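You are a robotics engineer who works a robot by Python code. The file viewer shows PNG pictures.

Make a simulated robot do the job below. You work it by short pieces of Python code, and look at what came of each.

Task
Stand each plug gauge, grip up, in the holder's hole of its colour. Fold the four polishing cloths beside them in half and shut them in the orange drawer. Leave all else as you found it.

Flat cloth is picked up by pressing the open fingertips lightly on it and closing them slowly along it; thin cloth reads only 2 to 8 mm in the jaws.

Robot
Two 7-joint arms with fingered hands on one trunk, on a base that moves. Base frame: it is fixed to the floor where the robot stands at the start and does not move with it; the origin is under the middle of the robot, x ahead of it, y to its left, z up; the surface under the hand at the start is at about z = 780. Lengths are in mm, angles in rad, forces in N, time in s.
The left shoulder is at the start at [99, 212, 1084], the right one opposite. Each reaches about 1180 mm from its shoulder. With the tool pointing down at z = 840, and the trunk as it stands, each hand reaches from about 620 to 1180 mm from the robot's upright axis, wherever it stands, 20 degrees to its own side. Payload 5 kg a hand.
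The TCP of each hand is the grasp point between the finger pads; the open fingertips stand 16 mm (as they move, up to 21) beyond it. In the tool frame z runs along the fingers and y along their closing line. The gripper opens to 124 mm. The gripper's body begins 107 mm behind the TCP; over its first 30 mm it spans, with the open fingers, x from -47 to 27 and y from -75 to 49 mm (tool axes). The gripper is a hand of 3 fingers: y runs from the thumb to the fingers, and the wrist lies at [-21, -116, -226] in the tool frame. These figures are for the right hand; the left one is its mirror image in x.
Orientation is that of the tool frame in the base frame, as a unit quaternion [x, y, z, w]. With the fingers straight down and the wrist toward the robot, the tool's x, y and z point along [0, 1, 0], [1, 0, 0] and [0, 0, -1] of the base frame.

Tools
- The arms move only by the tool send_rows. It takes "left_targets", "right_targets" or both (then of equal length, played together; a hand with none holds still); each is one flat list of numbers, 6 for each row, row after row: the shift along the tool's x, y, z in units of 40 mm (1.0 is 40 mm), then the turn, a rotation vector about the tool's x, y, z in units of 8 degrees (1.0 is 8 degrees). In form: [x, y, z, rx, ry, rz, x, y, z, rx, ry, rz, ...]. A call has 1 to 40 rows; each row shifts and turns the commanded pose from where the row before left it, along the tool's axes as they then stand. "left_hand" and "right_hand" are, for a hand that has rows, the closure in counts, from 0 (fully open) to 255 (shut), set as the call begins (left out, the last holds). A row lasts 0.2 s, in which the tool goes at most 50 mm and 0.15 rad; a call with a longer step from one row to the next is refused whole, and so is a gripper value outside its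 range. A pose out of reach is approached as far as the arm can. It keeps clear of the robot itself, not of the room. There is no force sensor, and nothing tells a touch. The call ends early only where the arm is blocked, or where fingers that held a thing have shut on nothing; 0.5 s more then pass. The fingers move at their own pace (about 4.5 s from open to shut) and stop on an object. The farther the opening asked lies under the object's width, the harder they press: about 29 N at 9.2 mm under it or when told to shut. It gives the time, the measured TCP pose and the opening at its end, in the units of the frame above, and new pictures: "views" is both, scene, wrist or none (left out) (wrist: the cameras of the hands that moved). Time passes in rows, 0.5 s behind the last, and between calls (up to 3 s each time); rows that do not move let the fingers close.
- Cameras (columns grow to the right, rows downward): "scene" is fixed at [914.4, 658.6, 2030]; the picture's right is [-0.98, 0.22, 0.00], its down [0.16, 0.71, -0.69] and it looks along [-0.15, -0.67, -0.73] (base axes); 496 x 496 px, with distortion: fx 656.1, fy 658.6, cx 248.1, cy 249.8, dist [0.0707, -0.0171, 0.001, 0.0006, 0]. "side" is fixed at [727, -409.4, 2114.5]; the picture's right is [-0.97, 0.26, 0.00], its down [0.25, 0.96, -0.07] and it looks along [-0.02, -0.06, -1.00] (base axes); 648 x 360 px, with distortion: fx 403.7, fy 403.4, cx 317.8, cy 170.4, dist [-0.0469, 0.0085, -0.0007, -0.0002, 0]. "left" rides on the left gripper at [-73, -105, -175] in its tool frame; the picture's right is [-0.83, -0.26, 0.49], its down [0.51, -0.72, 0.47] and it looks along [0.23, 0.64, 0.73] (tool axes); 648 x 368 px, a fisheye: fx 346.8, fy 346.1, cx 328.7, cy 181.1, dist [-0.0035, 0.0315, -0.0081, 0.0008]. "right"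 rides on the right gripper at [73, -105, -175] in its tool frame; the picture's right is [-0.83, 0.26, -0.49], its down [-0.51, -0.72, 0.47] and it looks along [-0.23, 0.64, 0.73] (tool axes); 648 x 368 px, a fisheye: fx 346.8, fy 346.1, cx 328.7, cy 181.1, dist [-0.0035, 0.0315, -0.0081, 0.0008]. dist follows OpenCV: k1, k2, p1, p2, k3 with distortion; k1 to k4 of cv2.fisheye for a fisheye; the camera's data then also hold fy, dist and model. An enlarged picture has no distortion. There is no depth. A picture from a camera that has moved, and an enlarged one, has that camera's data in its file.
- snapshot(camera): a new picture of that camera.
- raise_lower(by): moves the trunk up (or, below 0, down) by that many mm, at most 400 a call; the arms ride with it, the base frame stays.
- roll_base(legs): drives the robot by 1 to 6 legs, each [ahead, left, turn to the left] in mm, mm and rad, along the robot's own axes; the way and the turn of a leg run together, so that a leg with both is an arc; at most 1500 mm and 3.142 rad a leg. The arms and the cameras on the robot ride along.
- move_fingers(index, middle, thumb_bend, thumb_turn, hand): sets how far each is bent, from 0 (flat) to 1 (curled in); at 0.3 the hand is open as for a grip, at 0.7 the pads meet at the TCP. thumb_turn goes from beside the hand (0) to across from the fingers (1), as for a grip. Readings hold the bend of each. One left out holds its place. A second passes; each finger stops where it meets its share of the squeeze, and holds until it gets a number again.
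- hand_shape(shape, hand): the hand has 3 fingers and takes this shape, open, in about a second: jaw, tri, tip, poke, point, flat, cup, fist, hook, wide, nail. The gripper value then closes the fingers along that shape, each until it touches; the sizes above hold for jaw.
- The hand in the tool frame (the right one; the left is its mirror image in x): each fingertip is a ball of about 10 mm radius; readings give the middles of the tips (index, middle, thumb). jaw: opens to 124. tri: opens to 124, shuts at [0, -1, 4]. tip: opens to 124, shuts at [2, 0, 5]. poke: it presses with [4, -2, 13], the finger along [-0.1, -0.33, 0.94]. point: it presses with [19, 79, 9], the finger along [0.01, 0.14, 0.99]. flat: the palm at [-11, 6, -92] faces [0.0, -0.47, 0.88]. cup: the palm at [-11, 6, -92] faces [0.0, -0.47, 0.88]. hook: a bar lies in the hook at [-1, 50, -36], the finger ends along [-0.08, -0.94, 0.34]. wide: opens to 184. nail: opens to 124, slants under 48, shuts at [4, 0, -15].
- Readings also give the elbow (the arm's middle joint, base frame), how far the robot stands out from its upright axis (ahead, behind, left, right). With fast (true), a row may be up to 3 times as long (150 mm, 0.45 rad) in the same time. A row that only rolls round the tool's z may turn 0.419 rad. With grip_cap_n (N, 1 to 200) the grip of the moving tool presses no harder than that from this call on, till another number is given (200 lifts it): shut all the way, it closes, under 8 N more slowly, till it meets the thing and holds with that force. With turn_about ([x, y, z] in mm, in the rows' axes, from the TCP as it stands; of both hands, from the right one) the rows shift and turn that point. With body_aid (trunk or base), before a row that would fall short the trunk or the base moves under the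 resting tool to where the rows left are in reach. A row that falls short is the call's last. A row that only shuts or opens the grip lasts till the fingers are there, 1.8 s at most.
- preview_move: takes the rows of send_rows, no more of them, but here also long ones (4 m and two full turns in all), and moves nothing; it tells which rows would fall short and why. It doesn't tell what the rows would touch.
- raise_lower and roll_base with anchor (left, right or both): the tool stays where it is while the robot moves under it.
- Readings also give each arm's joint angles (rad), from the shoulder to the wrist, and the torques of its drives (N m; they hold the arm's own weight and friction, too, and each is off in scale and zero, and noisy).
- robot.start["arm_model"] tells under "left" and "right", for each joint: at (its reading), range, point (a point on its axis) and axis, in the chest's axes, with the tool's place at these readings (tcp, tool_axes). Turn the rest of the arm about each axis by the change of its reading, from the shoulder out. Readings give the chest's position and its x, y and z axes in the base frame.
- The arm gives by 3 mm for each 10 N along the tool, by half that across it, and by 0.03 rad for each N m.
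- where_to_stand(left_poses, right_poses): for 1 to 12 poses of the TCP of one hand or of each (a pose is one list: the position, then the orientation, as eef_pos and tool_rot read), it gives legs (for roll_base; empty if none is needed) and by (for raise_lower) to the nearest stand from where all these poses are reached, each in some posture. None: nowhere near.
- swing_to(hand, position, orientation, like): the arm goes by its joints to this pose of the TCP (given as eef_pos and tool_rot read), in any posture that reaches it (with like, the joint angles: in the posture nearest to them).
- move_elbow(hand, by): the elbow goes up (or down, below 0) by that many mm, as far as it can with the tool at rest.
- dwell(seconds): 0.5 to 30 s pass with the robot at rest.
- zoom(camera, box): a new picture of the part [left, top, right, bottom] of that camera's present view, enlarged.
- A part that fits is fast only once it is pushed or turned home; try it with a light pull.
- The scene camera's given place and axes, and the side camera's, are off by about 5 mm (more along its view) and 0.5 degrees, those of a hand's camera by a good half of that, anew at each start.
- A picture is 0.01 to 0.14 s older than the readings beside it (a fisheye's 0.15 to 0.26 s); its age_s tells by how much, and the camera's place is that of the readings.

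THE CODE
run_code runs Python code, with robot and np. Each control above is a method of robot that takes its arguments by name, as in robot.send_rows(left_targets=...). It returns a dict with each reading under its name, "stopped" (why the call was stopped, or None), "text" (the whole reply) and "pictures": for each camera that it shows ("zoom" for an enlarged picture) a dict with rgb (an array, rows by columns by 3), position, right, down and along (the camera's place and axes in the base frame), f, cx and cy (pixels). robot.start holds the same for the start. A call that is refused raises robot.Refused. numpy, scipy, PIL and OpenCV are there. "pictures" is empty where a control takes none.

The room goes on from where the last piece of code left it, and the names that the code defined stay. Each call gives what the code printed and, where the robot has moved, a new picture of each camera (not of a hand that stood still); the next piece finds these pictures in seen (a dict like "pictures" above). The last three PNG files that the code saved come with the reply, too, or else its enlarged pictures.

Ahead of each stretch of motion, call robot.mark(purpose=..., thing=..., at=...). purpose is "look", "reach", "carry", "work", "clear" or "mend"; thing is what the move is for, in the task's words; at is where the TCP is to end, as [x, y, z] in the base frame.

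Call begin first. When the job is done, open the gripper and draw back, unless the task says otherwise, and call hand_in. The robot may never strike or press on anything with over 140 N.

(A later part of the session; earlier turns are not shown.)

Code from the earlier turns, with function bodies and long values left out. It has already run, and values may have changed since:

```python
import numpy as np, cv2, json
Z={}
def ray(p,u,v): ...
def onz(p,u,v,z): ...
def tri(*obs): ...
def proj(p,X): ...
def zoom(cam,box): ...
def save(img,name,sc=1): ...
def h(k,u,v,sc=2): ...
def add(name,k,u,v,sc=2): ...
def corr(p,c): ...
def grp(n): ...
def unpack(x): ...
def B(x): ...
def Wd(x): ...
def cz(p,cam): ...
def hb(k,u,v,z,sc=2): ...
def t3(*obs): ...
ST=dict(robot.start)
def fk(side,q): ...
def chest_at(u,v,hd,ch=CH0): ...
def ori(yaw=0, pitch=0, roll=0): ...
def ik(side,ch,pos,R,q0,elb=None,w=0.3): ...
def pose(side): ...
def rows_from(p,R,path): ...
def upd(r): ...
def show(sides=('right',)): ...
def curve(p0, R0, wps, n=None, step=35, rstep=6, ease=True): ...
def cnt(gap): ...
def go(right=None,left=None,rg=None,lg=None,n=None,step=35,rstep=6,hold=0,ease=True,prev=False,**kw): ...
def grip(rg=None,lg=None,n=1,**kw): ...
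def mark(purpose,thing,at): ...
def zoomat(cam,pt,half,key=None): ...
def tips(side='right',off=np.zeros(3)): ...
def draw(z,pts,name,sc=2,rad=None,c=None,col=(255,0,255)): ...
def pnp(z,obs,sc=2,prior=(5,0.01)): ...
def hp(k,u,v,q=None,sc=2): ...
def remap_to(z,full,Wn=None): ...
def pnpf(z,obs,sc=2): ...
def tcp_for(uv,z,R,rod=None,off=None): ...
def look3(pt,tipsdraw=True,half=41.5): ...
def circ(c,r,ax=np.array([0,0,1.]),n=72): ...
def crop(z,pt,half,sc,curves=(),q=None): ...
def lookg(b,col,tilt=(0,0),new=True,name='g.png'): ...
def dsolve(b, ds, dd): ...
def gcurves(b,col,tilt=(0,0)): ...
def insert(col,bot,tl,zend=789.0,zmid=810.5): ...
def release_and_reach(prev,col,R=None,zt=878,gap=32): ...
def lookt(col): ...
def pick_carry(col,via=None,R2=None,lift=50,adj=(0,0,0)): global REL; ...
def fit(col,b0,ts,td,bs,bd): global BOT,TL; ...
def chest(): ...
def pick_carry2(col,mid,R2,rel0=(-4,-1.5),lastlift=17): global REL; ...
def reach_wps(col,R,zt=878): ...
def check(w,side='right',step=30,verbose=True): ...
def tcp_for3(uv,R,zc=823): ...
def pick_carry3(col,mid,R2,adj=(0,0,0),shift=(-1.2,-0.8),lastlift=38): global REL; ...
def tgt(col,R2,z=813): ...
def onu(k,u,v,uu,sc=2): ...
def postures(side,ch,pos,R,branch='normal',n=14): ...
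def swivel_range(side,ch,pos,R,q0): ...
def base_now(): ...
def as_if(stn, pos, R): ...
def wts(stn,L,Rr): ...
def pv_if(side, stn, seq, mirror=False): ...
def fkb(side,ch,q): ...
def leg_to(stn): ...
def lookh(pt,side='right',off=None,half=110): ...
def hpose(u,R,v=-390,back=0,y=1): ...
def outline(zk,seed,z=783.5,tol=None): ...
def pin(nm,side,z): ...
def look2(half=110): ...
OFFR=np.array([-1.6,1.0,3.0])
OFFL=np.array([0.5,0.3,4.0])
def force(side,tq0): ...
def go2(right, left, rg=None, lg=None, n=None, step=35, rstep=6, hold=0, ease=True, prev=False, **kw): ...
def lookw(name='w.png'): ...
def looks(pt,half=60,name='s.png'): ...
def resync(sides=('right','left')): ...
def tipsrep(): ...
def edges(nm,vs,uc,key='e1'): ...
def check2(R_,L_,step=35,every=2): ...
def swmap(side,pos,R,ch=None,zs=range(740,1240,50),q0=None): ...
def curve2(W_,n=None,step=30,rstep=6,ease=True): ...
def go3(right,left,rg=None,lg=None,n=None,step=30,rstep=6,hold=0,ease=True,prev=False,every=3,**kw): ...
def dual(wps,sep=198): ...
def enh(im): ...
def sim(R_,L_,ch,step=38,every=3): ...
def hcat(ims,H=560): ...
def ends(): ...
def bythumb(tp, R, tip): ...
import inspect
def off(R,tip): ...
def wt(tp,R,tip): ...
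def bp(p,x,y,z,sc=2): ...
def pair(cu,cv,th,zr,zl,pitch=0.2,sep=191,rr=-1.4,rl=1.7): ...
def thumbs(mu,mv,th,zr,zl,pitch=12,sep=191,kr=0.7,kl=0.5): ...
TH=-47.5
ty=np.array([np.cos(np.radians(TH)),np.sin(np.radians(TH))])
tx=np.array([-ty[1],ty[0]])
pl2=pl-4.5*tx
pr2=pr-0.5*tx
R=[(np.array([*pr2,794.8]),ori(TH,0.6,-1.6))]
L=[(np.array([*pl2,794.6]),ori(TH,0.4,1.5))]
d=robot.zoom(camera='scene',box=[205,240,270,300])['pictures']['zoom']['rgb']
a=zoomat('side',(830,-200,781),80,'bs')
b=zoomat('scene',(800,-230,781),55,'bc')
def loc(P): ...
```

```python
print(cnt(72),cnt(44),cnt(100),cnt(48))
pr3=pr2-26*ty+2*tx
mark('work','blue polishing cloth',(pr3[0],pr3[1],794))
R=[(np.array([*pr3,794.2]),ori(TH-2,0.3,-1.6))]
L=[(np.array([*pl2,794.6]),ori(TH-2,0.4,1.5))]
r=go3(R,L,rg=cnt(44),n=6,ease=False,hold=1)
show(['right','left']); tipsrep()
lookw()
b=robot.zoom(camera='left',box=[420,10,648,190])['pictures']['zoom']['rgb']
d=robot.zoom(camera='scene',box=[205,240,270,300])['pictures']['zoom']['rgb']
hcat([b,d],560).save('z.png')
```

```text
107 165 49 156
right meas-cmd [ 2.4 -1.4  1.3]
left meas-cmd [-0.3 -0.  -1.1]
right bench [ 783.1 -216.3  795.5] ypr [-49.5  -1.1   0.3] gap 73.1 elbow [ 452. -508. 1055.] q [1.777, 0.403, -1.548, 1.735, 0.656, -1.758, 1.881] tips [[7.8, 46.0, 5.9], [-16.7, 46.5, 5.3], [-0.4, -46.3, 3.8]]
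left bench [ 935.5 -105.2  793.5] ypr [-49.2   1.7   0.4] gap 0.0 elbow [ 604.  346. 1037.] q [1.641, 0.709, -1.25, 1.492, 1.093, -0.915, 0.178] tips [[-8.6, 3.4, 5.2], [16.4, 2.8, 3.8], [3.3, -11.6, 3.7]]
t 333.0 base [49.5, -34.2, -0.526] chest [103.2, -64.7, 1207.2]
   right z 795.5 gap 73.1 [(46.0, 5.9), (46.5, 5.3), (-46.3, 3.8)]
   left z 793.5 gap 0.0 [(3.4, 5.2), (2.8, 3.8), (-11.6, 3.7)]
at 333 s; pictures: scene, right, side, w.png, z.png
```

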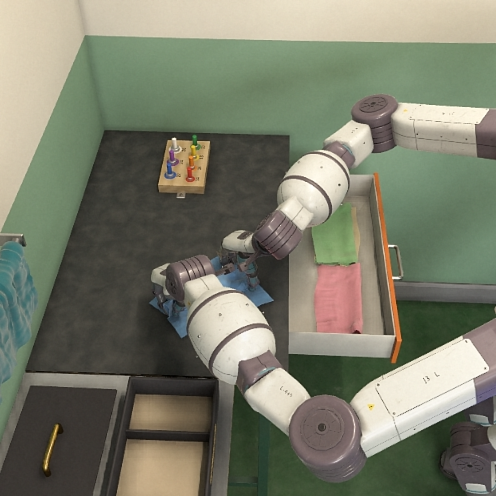

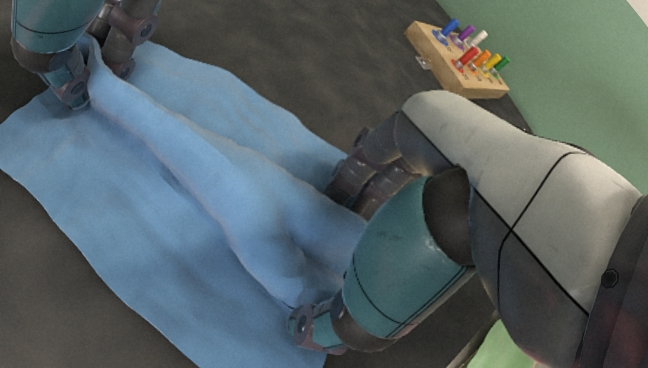

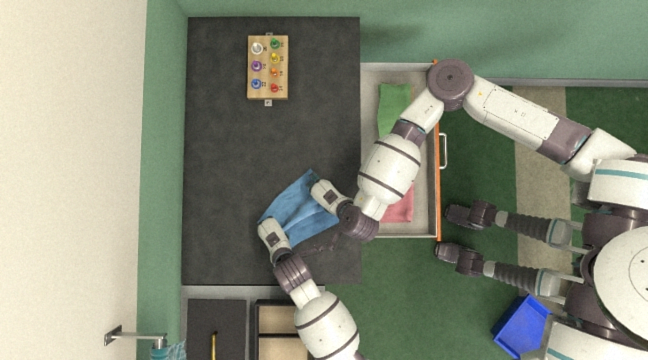

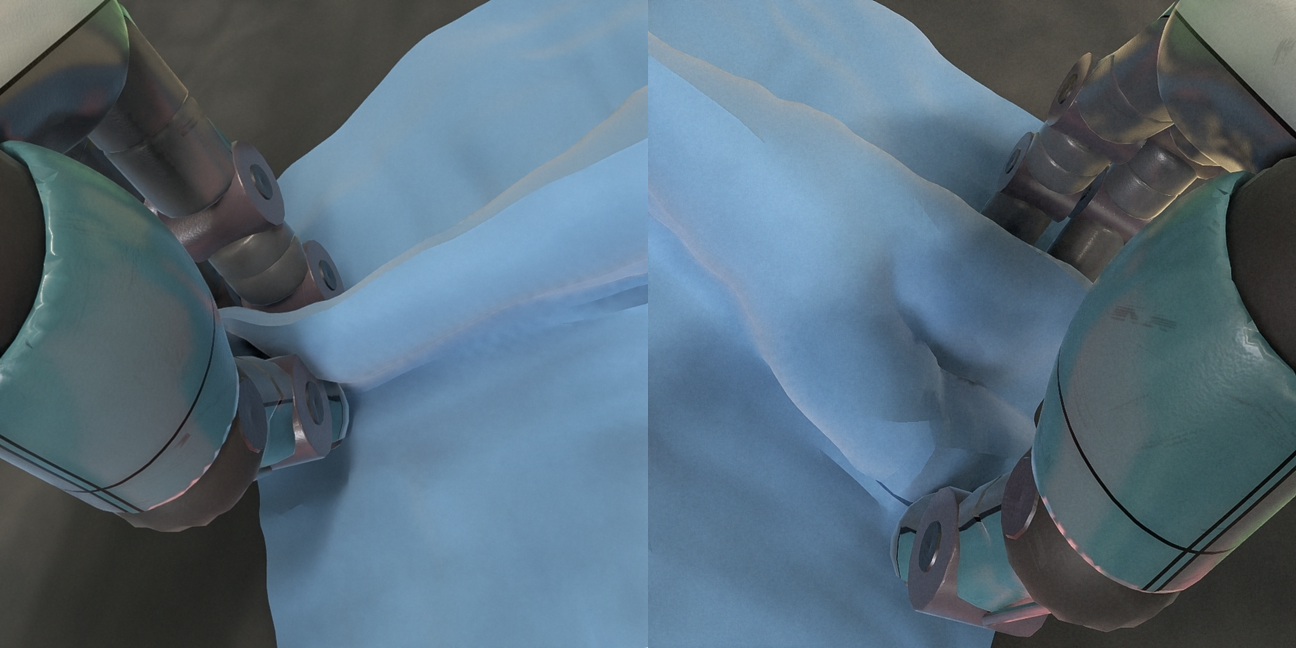

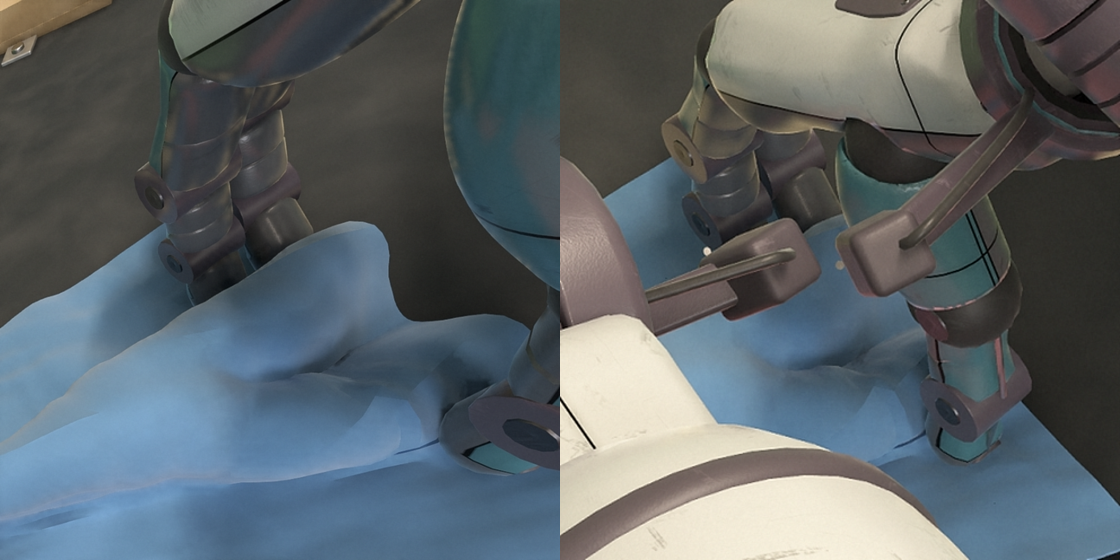

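```python
pr4=pr3+2*ty+0.5*tx
R=[(np.array([*pr4,796.0]),ori(TH-2,0.4,-1.6))]
L=[(np.array([*pl2,794.6]),ori(TH-2,0.4,1.5))]
r=go3(R,L,rg=cnt(38),n=1,hold=6)
show(['right','left']); tipsrep()
lookw()
b=robot.zoom(camera='left',box=[420,10,648,190])['pictures']['zoom']['rgb']
d=robot.zoom(camera='scene',box=[205,240,270,300])['pictures']['zoom']['rgb']
hcat([b,d],560).save('z.png')
```

```text
right meas-cmd [ 0.5  0.5 -0.4]
left meas-cmd [-0.3  0.1 -1.1]
right bench [ 782.9 -215.5  795.6] ypr [-49.9  -1.2   0.1] gap 71.9 elbow [ 454. -507. 1059.] q [1.785, 0.401, -1.559, 1.731, 0.667, -1.756, 1.894] tips [[9.3, 45.6, 4.7], [-16.1, 45.1, 4.8], [-0.4, -46.3, 3.8]]
left bench [ 935.5 -105.1  793.5] ypr [-49.2   1.7   0.4] gap 0.0 elbow [ 604.  346. 1038.] q [1.641, 0.709, -1.251, 1.492, 1.093, -0.915, 0.178] tips [[-8.6, 3.4, 5.2], [16.4, 2.8, 3.8], [3.3, -11.6, 3.7]]
t 334.8 base [49.5, -34.2, -0.526] chest [103.2, -64.4, 1207.7]
   right z 795.6 gap 71.9 [(45.6, 4.7), (45.1, 4.8), (-46.3, 3.8)]
   left z 793.5 gap 0.0 [(3.4, 5.2), (2.8, 3.8), (-11.6, 3.7)]
at 335 s; pictures: scene, side, w.png, z.png
```

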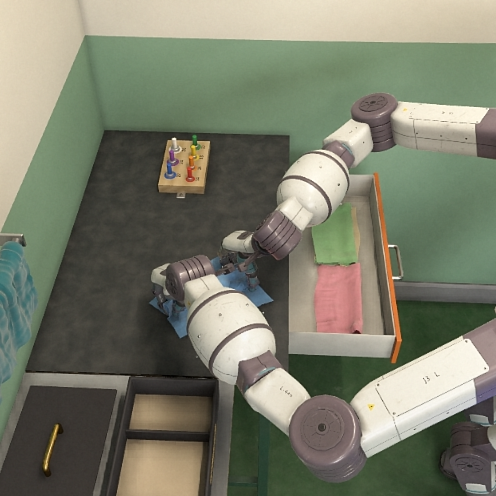

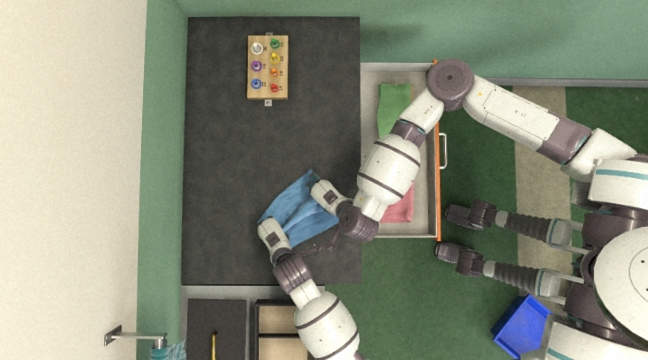

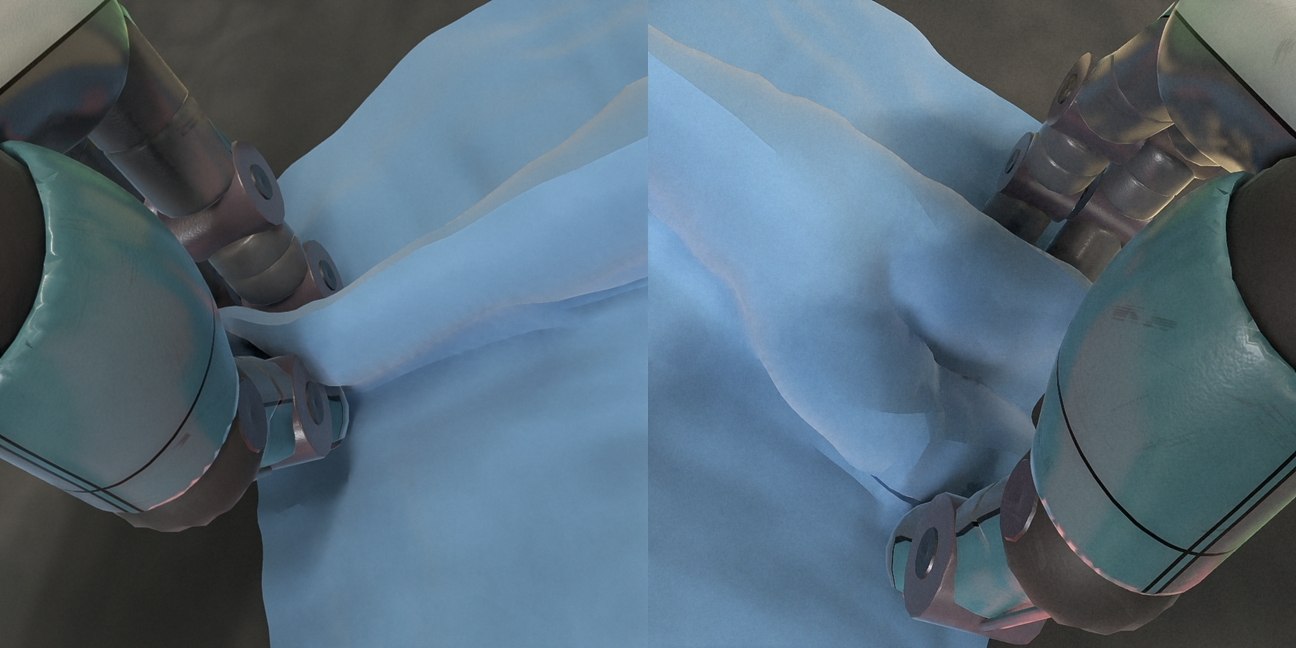

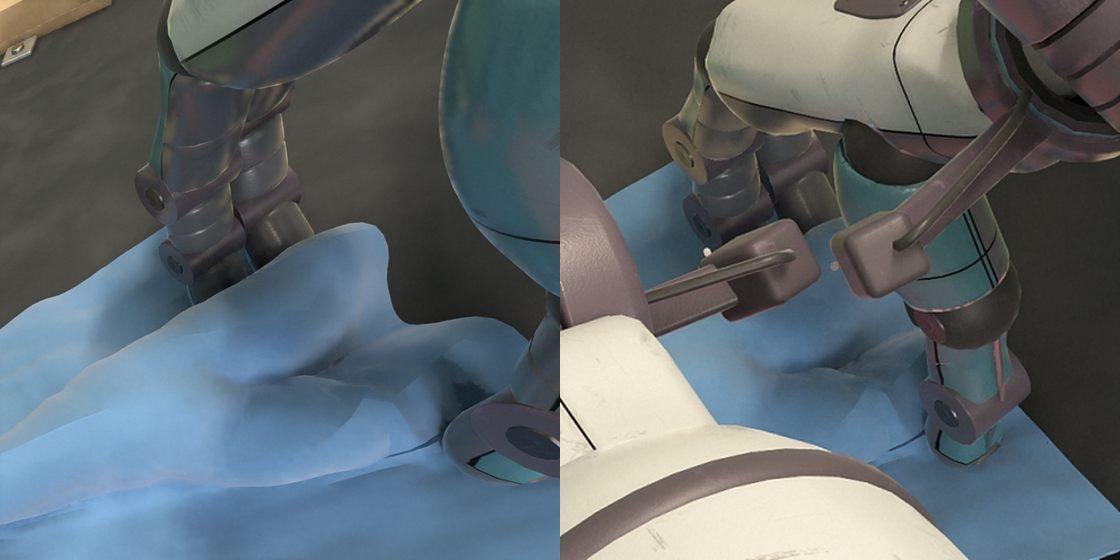

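```python
R=[(np.array([*pr4,796.3]),ori(TH-2,0.4,-1.6))]
r=go3(R,L,rg=cnt(78),n=1)
tipsrep()
r=go3(R,L,rg=cnt(42),n=1,hold=6)
show(['right','left']); tipsrep()
lookw()
b=robot.zoom(camera='left',box=[420,10,648,190])['pictures']['zoom']['rgb']
d=robot.zoom(camera='scene',box=[205,240,270,300])['pictures']['zoom']['rgb']
hcat([b,d],560).save('z.png')
```

```text
right meas-cmd [ 1.1 -0.5 -0.6]
left meas-cmd [-0.3 -0.  -1.1]
   right z 795.7 gap 77.6 [(49.2, 4.8), (47.8, 5.2), (-47.9, 4.2)]
   left z 793.5 gap 0.0 [(3.4, 5.2), (2.8, 3.8), (-11.6, 3.7)]
right meas-cmd [ 0.7 -0.4 -0.8]
left meas-cmd [-0.2  0.  -1.1]
right bench [ 783.1 -216.5  795.5] ypr [-49.8  -1.2   0.4] gap 24.3 elbow [ 454. -507. 1059.] q [1.785, 0.401, -1.56, 1.731, 0.663, -1.756, 1.895] tips [[9.2, 19.9, 4.9], [-16.0, 20.0, 4.3], [0.1, -21.8, 2.4]]
left bench [ 935.6 -105.1  793.5] ypr [-49.2   1.7   0.4] gap 0.0 elbow [ 604.  346. 1038.] q [1.641, 0.709, -1.251, 1.492, 1.093, -0.915, 0.178] tips [[-8.6, 3.4, 5.2], [16.4, 2.8, 3.8], [3.3, -11.6, 3.7]]
t 338.2 base [49.5, -34.2, -0.526] chest [103.2, -64.5, 1207.7]
   right z 795.5 gap 24.3 [(19.9, 4.9), (20.0, 4.3), (-21.8, 2.4)]
   left z 793.5 gap 0.0 [(3.4, 5.2), (2.8, 3.8), (-11.6, 3.7)]
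at 338 s; pictures: scene, right, side, w.png, z.png
```

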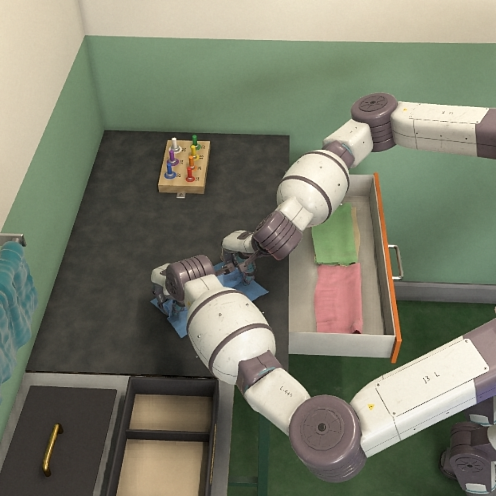

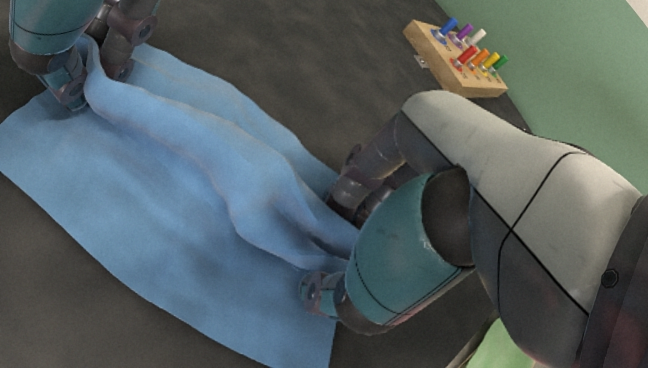

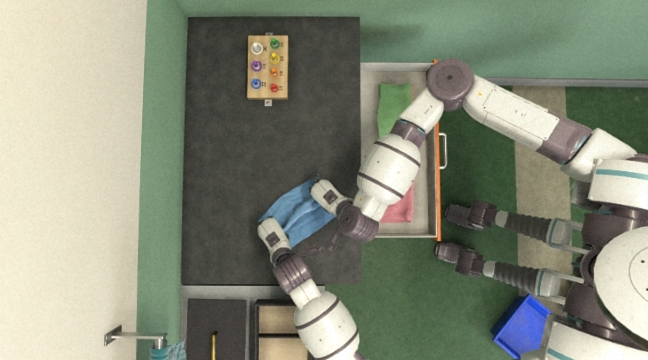

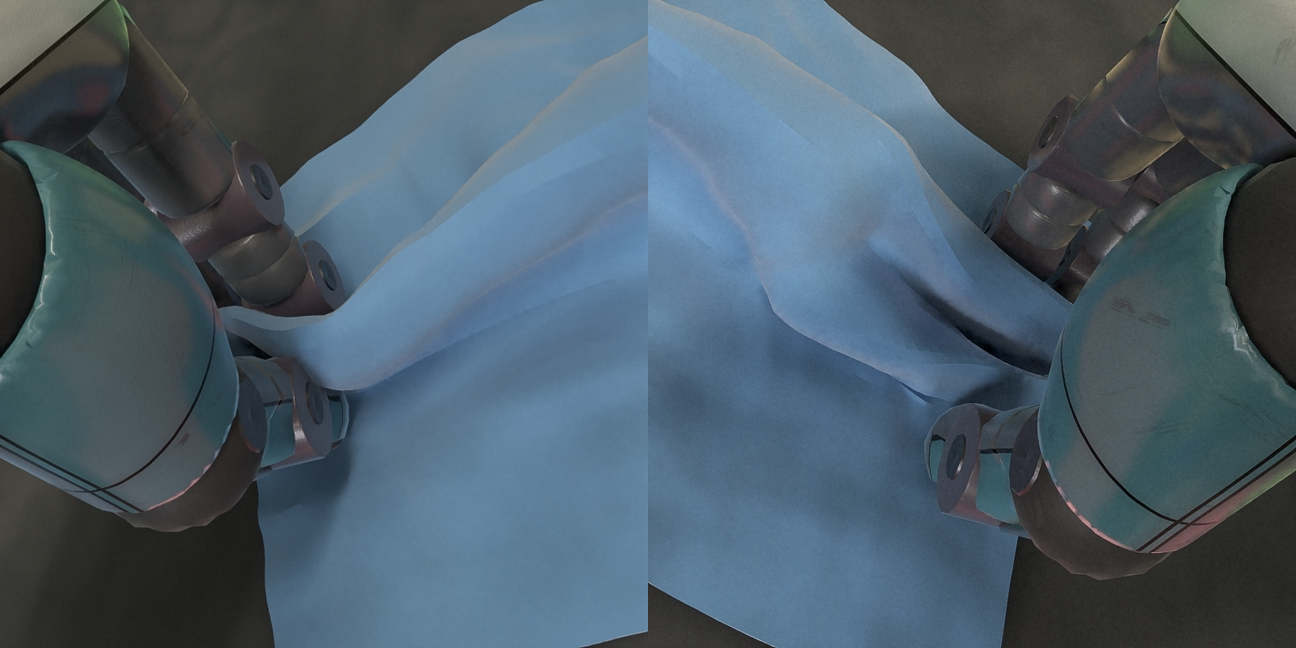

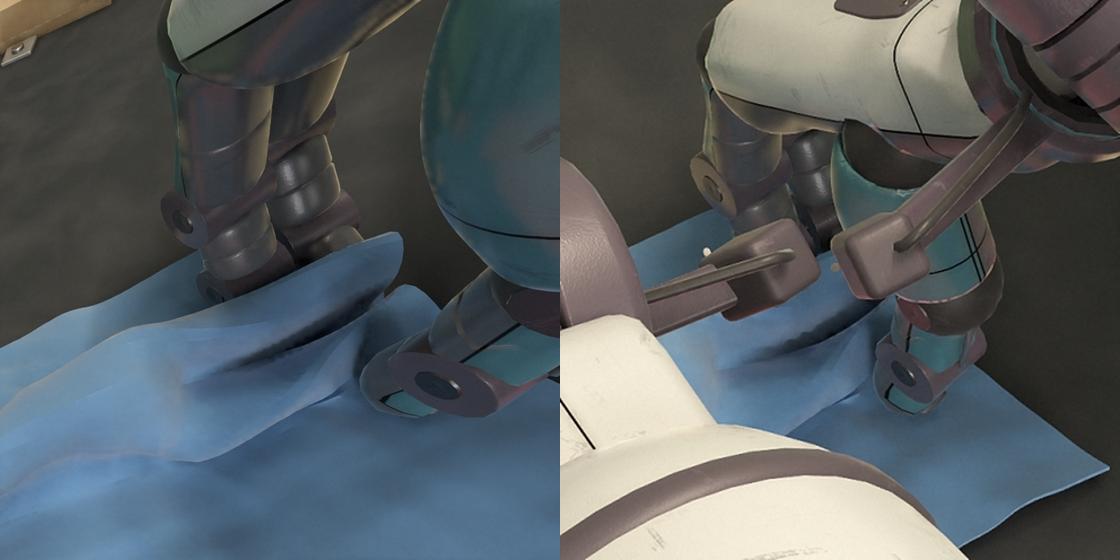

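```python
R=[(np.array([*pr4,797.8]),ori(TH-2,0.3,-1.6))]
r=go3(R,L,rg=255,n=1,hold=4)
tipsrep()
C1=(pr4+pl2)/2; SEP=np.linalg.norm(pr4-pl2); TH1=np.degrees(np.arctan2(*(pl2-pr4)[::-1]))-90; print(C1,SEP,TH1)
mark('carry','blue polishing cloth',(511,-345,701))
W=[((np.array([*pr4,830.]),ori(TH-2,0,-1)),(np.array([*pl2,828.]),ori(TH-2,0,1))),pair(C1[0]-8,C1[1]-5,-48,892,891,0,sep=SEP+1,rr=0,rl=0)]
r=go3([w[0] for w in W],[w[1] for w in W],n=8)
show(['right','left']); tipsrep()
lookw()
```

```text
right meas-cmd [ 0.6 -0.5 -2. ]
left meas-cmd [-0.2  0.  -1.1]
   right z 795.8 gap 7.2 [(10.6, 3.9), (8.6, 3.3), (-9.2, 0.9)]
   left z 793.5 gap 0.0 [(3.4, 5.2), (2.8, 3.8), (-11.6, 3.7)]
[ 859.1 -160.6] 189.31504141032633 -54.13552308417605
right meas-cmd [ 0.2 -0.2 -1.9]
left meas-cmd [-0.4 -0.1 -0.5]
right bench [ 780.6 -229.5  890.1] ypr [-48.2   0.2  -0.1] gap 0.8 elbow [ 449. -532. 1100.] q [1.868, 0.456, -1.468, 1.822, 0.749, -1.819, 1.829] tips [[6.0, 12.3, 5.4], [-14.8, 4.6, 2.9], [1.1, -8.2, 1.2]]
left bench [ 921.4 -102.   890.5] ypr [-48.2   0.1  -0.1] gap 0.0 elbow [ 610.  362. 1080.] q [1.744, 0.752, -1.222, 1.592, 1.169, -1.045, 0.239] tips [[-8.6, 3.4, 5.2], [16.4, 2.8, 3.8], [3.3, -11.6, 3.7]]
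t 342.5 base [49.5, -34.2, -0.528] chest [103.7, -64.4, 1207.9]
   right z 890.1 gap 0.8 [(12.3, 5.4), (4.6, 2.9), (-8.2, 1.2)]
   left z 890.5 gap 0.0 [(3.4, 5.2), (2.8, 3.8), (-11.6, 3.7)]
at 343 s; pictures: scene, right, left, side, w.png
```

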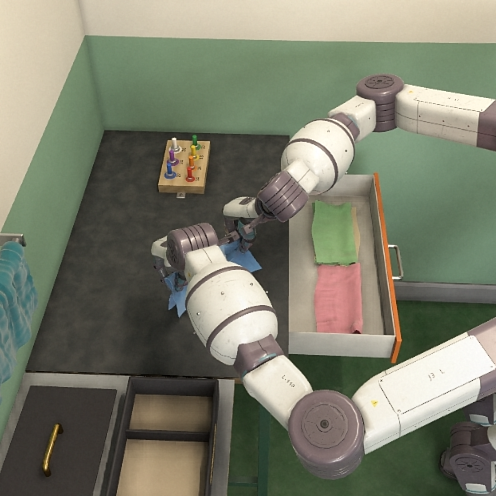

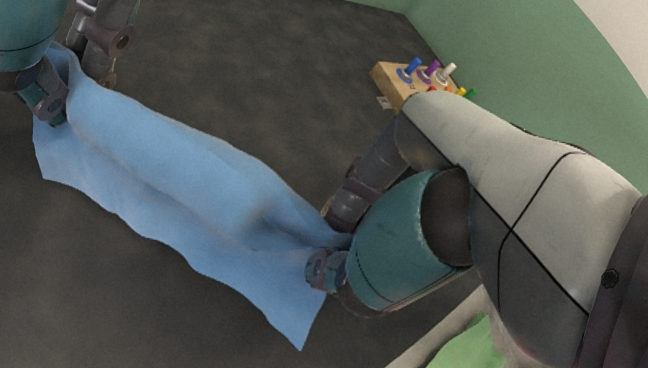

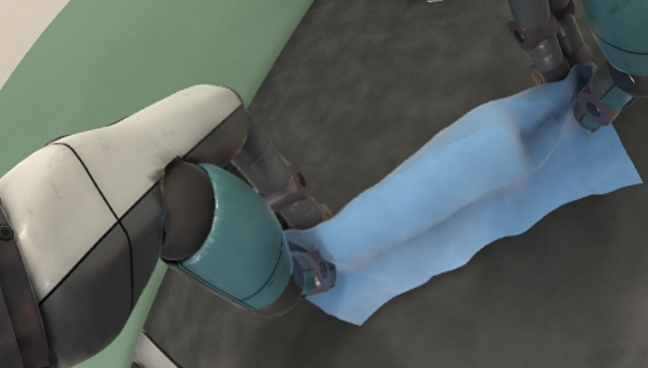

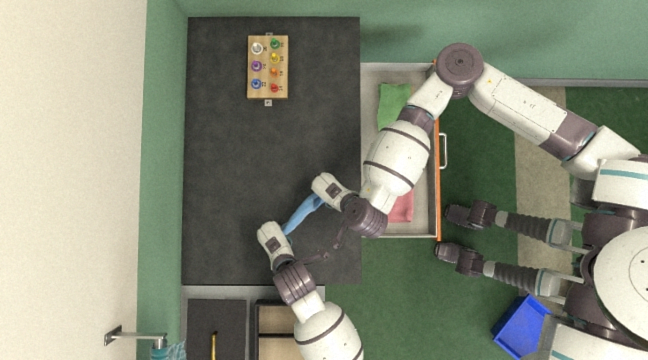

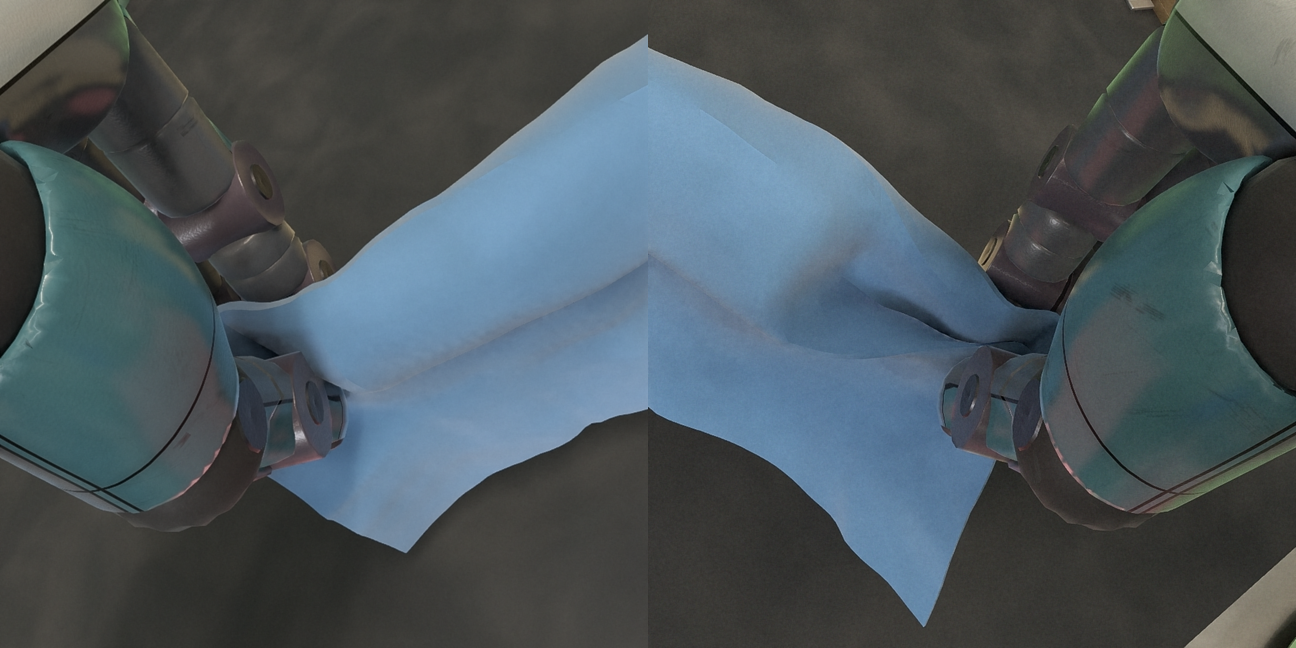

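```python
a=zoomat('scene',(780,-230,850),40,'c1'); b=zoomat('scene',(925,-100,850),40,'c2')
save(np.hstack([a['rgb'],b['rgb']]).astype(np.uint8),'z.png',2)
zr=robot.snapshot(camera='right')['pictures']['right']; zl=robot.snapshot(camera='left')['pictures']['left']
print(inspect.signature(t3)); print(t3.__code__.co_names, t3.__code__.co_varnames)
print(list(Z.keys())[-10:])
```

```text
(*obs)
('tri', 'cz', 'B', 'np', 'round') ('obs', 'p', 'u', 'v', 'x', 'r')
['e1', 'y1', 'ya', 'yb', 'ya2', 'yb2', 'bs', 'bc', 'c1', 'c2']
at 343 s; pictures: z.png
```

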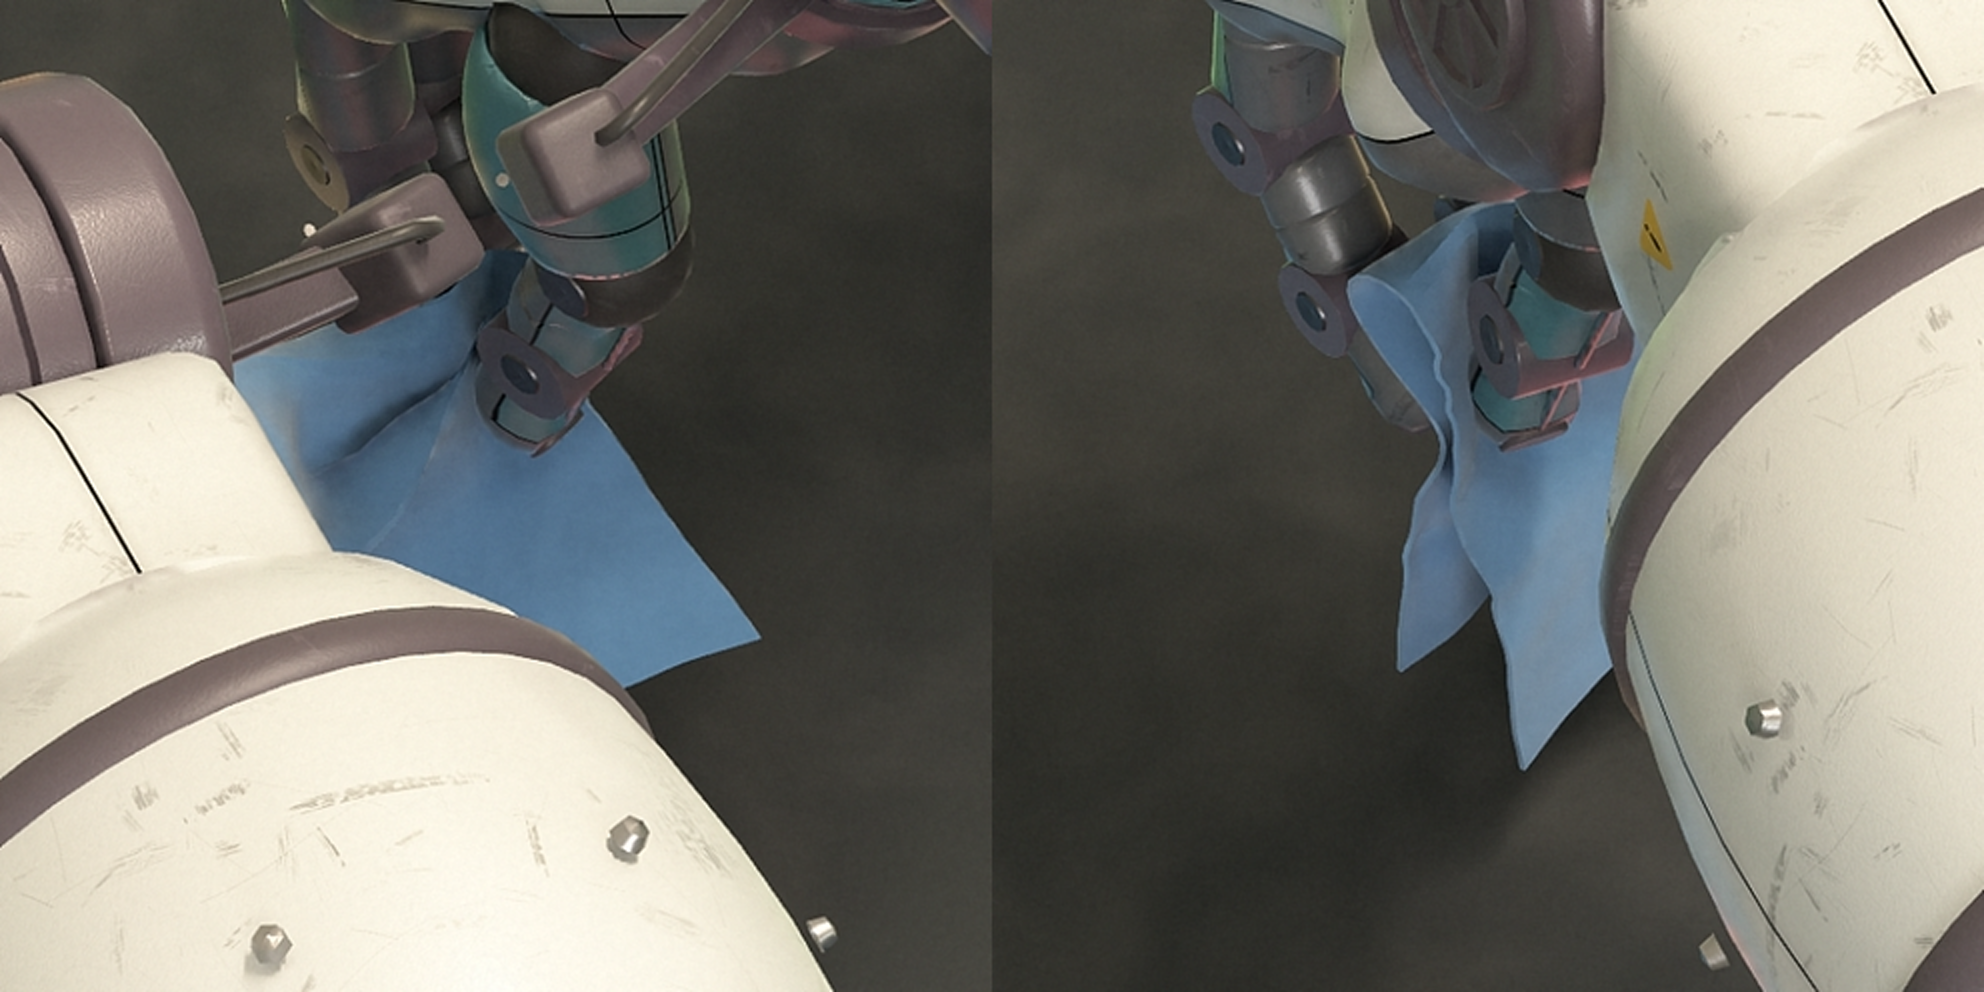

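```python
zR=robot.zoom(camera='right',box=[220,240,380,368])['pictures']['zoom']; zR['cam']='right'; Z['wr']=zR
zL=robot.zoom(camera='left',box=[280,230,440,368])['pictures']['zoom']; zL['cam']='left'; Z['wl']=zL
save(np.hstack([zR['rgb'],zL['rgb']]).astype(np.uint8),'z.png',2); print(zR['rgb'].shape,zL['rgb'].shape)
```

```text
(648, 648, 3) (648, 648, 3)
at 343 s; pictures: none, as the robot has not moved
```

```python
import cv2
def ray(p,x,y):
    d=np.array(p['along'])+np.array(p['right'])*(x-p['cx'])/p['f']+np.array(p['down'])*(y-p['cy'])/p['f']
    return np.array(p['position'],float),d/np.linalg.norm(d)
def low(p):
    hsv=cv2.cvtColor(p['rgb'].astype(np.uint8),cv2.COLOR_RGB2HSV); m=(hsv[...,0]>98)&(hsv[...,0]<115)&(hsv[...,1]>70)&(hsv[...,2]>110)
    m=cv2.morphologyEx(m.astype(np.uint8),cv2.MORPH_OPEN,np.ones((3,3),np.uint8))
    ys,xs=np.nonzero(m); i=ys.argmax(); return xs[i],ys[i]
def inter(r1,r2):
    A=np.zeros((3,3));b=np.zeros(3)
    for o,d in (r1,r2):
        M=np.eye(3)-np.outer(d,d);A+=M;b+=M@o
    x=np.linalg.solve(A,b); return x,np.linalg.norm(np.cross(x-r1[0],r1[1]))
for s,k,ck,(x,y) in [('right','wr','c1',(381,319)),('left','wl','c2',(266,385))]:
    X_,e=inter(ray(Z[k],*low(Z[k])),ray(cz(Z[ck]),x,y))
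    p,R_=pose(s); print(s,low(Z[k]),np.round(B(X_),1),e,'tool',np.round(R_.T@(X_-p),1))
```

```text
Traceback (most recent call last):
  File "code181", line 15, in <module>
    X_,e=inter(ray(Z[k],*low(Z[k])),ray(cz(Z[ck]),x,y))
                                        ~~^^^^^^^
TypeError: cz() missing 1 required positional argument: 'cam'
at 343 s; pictures: none, as the robot has not moved
```

```python
for s,k,ck,(x,y) in [('right','wr','c1',(381,319)),('left','wl','c2',(266,385))]:
    X_,e=inter(ray(Z[k],*low(Z[k])),ray(cz(Z[ck],'scene'),x,y))
    p,R_=pose(s); print(s,low(Z[k]),np.round(B(X_),1),e,'tool',np.round(R_.T@(X_-p),1))
a=zoomat('side',(530,-250,680),110,'ds'); save(a['rgb'],'z.png',2)
```

```text
right (np.int64(331), np.int64(495)) [ 727.  -204.1  838.4] 0.9985917100040954 tool [-23.2 -54.6  51.7]
left (np.int64(300), np.int64(395)) [918.7 -64.  815. ] 2.440822411746668 tool [ 23.1 -30.   75.6]
at 343 s; pictures: z.png
```

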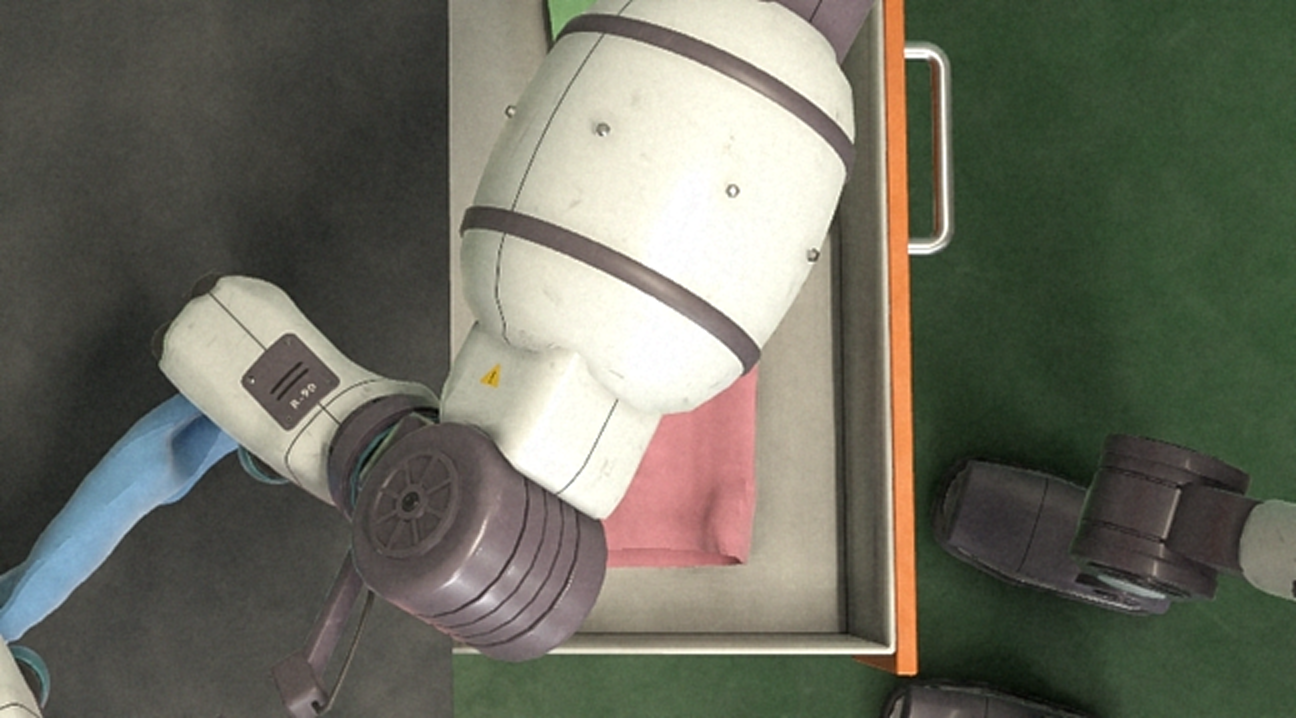

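```python
def pair2(cu,cv,th,z,pr_,pl_,sep=190.5,rl=0,rr=0,dz=-1):
    t=np.radians(th); n=np.array([-np.sin(t),np.cos(t)])*sep/2
    return (np.array([cu-n[0],cv-n[1],z]),ori(th,pr_,rr)),(np.array([cu+n[0],cv+n[1],z+dz]),ori(th,pl_,rl))
WC=[pair2(800,-195,-32,893,0,0),pair2(735,-225,-14,890,4,4),pair2(670,-245,-2,872,12,11),pair2(630,-250,0,825,22,18,rl=-2),pair2(618,-250,0,785,30,22,rl=-2)]
WL=[pair2(612,-250,0,762,30,22,rl=-2),pair2(575,-250,0,745,24,19,rl=-2),pair2(525,-250,0,715,13,12,rl=-2),pair2(511,-250,0,702,10,10,rl=-2)]
Wall=WC+WL
sim([w[0] for w in Wall],[w[1] for w in Wall],chest(),every=2)
go3([w[0] for w in Wall],[w[1] for w in Wall],n=30,prev=True,every=40)
```

```text
r 0 [ 777. -235.  892.] [ 1.87  0.48 -1.47  1.84  0.75 -1.8   1.8 ] 0.0 [ 443. -540. 1103.]
r 2 [ 765. -254.  893.] [ 1.88  0.55 -1.48  1.91  0.75 -1.72  1.71] 0.0 [ 421. -567. 1107.]
r 4 [ 747. -280.  893.] [ 1.88  0.66 -1.49  1.99  0.74 -1.59  1.56] 0.0 [ 384. -604. 1114.]
r 6 [ 725. -306.  891.] [ 1.87  0.79 -1.5   2.08  0.7  -1.43  1.41] 0.0 [ 335. -641. 1119.]
r 8 [ 696. -328.  886.] [ 1.85  0.93 -1.52  2.18  0.63 -1.25  1.29] 0.0 [ 277. -673. 1121.]
r 10 [ 658. -342.  865.] [ 1.76  1.07 -1.55  2.28  0.42 -1.05  1.26] 0.0 [ 209. -697. 1112.]
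r 12 [ 624. -345.  809.] [ 1.53  1.14 -1.58  2.32 -0.09 -0.94  1.48] 0.0 [ 154. -701. 1073.]
r 14 [ 598. -345.  753.] [ 1.4   1.14 -1.6   2.28 -0.33 -0.92  1.6 ] 0.0 [ 136. -697. 1049.]
r 16 [ 547. -345.  730.] [ 1.42  1.19 -1.65  2.34 -0.16 -0.94  1.51] 0.0 [ 122. -702. 1062.]
r 18 [ 519. -345.  710.] [ 1.43  1.19 -1.68  2.35 -0.04 -0.95  1.45] 0.0 [ 120. -703. 1066.]
r 19 [ 511. -345.  702.] [ 1.43  1.19 -1.69  2.35 -0.02 -0.95  1.44] 0.0 [ 119. -703. 1065.]
l 0 [ 914. -103.  891.] [ 1.74  0.76 -1.22  1.62  1.13 -1.05  0.31] 0.0 [ 609.  365. 1079.]
l 2 [ 887. -108.  892.] [ 1.72  0.77 -1.23  1.73  1.02 -1.11  0.52] 0.0 [ 604.  372. 1076.]
l 4 [ 843. -116.  892.] [ 1.7   0.78 -1.23  1.87  0.86 -1.24  0.81] 0.0 [ 600.  375. 1068.]
l 6 [ 788. -127.  890.] [ 1.66  0.76 -1.24  2.04  0.67 -1.42  1.13] 0.0 [ 598.  368. 1051.]
l 8 [ 725. -140.  885.] [ 1.61  0.69 -1.28  2.19  0.49 -1.67  1.4 ] 0.0 [ 601.  341. 1026.]
l 10 [ 661. -151.  864.] [ 1.55  0.6  -1.37  2.29  0.26 -1.9   1.6 ] 0.0 [598. 302. 988.]
l 12 [ 624. -155.  808.] [ 1.47  0.57 -1.54  2.3  -0.03 -1.94  1.72] 0.0 [580. 292. 949.]
l 14 [ 598. -155.  752.] [ 1.4   0.55 -1.63  2.26 -0.15 -1.93  1.78] 0.0 [562. 289. 922.]
l 16 [ 547. -155.  729.] [ 1.34  0.52 -1.64  2.29 -0.12 -1.96  1.8 ] 0.0 [545. 282. 899.]
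l 18 [ 519. -155.  709.] [ 1.3   0.51 -1.64  2.29 -0.09 -1.96  1.82] 0.0 [534. 281. 885.]
l 19 [ 511. -155.  701.] [ 1.28  0.51 -1.65  2.29 -0.08 -1.95  1.83] 0.0 [529. 282. 880.]
30 every row is in reach
r 0 [ 778. -233.  892.] [ 1.87  0.47 -1.47  1.84  0.75 -1.81  1.81] 0.0 [ 445. -537. 1102.]
r 29 [ 511. -345.  702.] [ 1.43  1.19 -1.69  2.35 -0.02 -0.95  1.44] 0.0 [ 119. -703. 1065.]
l 0 [ 916. -103.  891.] [ 1.74  0.76 -1.22  1.61  1.14 -1.05  0.29] 0.0 [ 609.  365. 1080.]
l 29 [ 511. -155.  701.] [ 1.29  0.51 -1.65  2.29 -0.08 -1.95  1.83] 0.0 [531. 281. 881.]
at 343 s; pictures: scene, side
```

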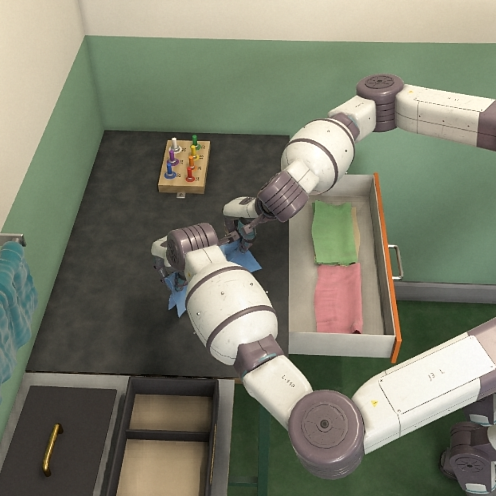

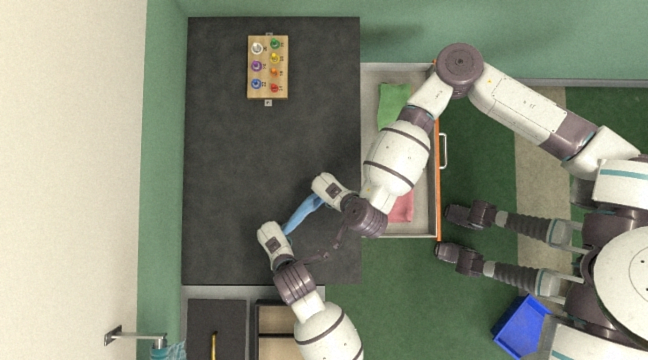

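```python
mark('carry','blue polishing cloth',(511,-345,702))
r=go3([w[0] for w in WC],[w[1] for w in WC],n=20)
show(['right','left']); tipsrep()
lookw()
b=zoomat('scene',(600,-250,730),75,'dc'); save(b['rgb'],'z.png',2)
```

```text
right meas-cmd [ 0.3  0.5 -2.9]
left meas-cmd [-0.2  0.5 -1.5]
right bench [ 618.3 -344.7  782.1] ypr [-0.1  0.4 30.2] gap 0.7 elbow [ 142. -697. 1054.] q [1.431, 1.14, -1.583, 2.288, -0.326, -0.923, 1.613] tips [[4.6, 11.4, 5.6], [-14.8, 4.6, 2.9], [1.9, -8.8, 2.1]]
left bench [ 617.8 -154.3  782.5] ypr [-0.2 -1.7 22.1] gap 0.0 elbow [576. 289. 942.] q [1.454, 0.559, -1.614, 2.278, -0.112, -1.936, 1.756] tips [[-8.6, 3.4, 5.2], [16.4, 2.8, 3.8], [3.3, -11.6, 3.7]]
t 347.0 base [49.5, -34.2, -0.526] chest [103.6, -64.4, 1207.8]
   right z 782.1 gap 0.7 [(11.4, 5.6), (4.6, 2.9), (-8.8, 2.1)]
   left z 782.5 gap 0.0 [(3.4, 5.2), (2.8, 3.8), (-11.6, 3.7)]
at 347 s; pictures: scene, right, left, side, w.png, z.png
```

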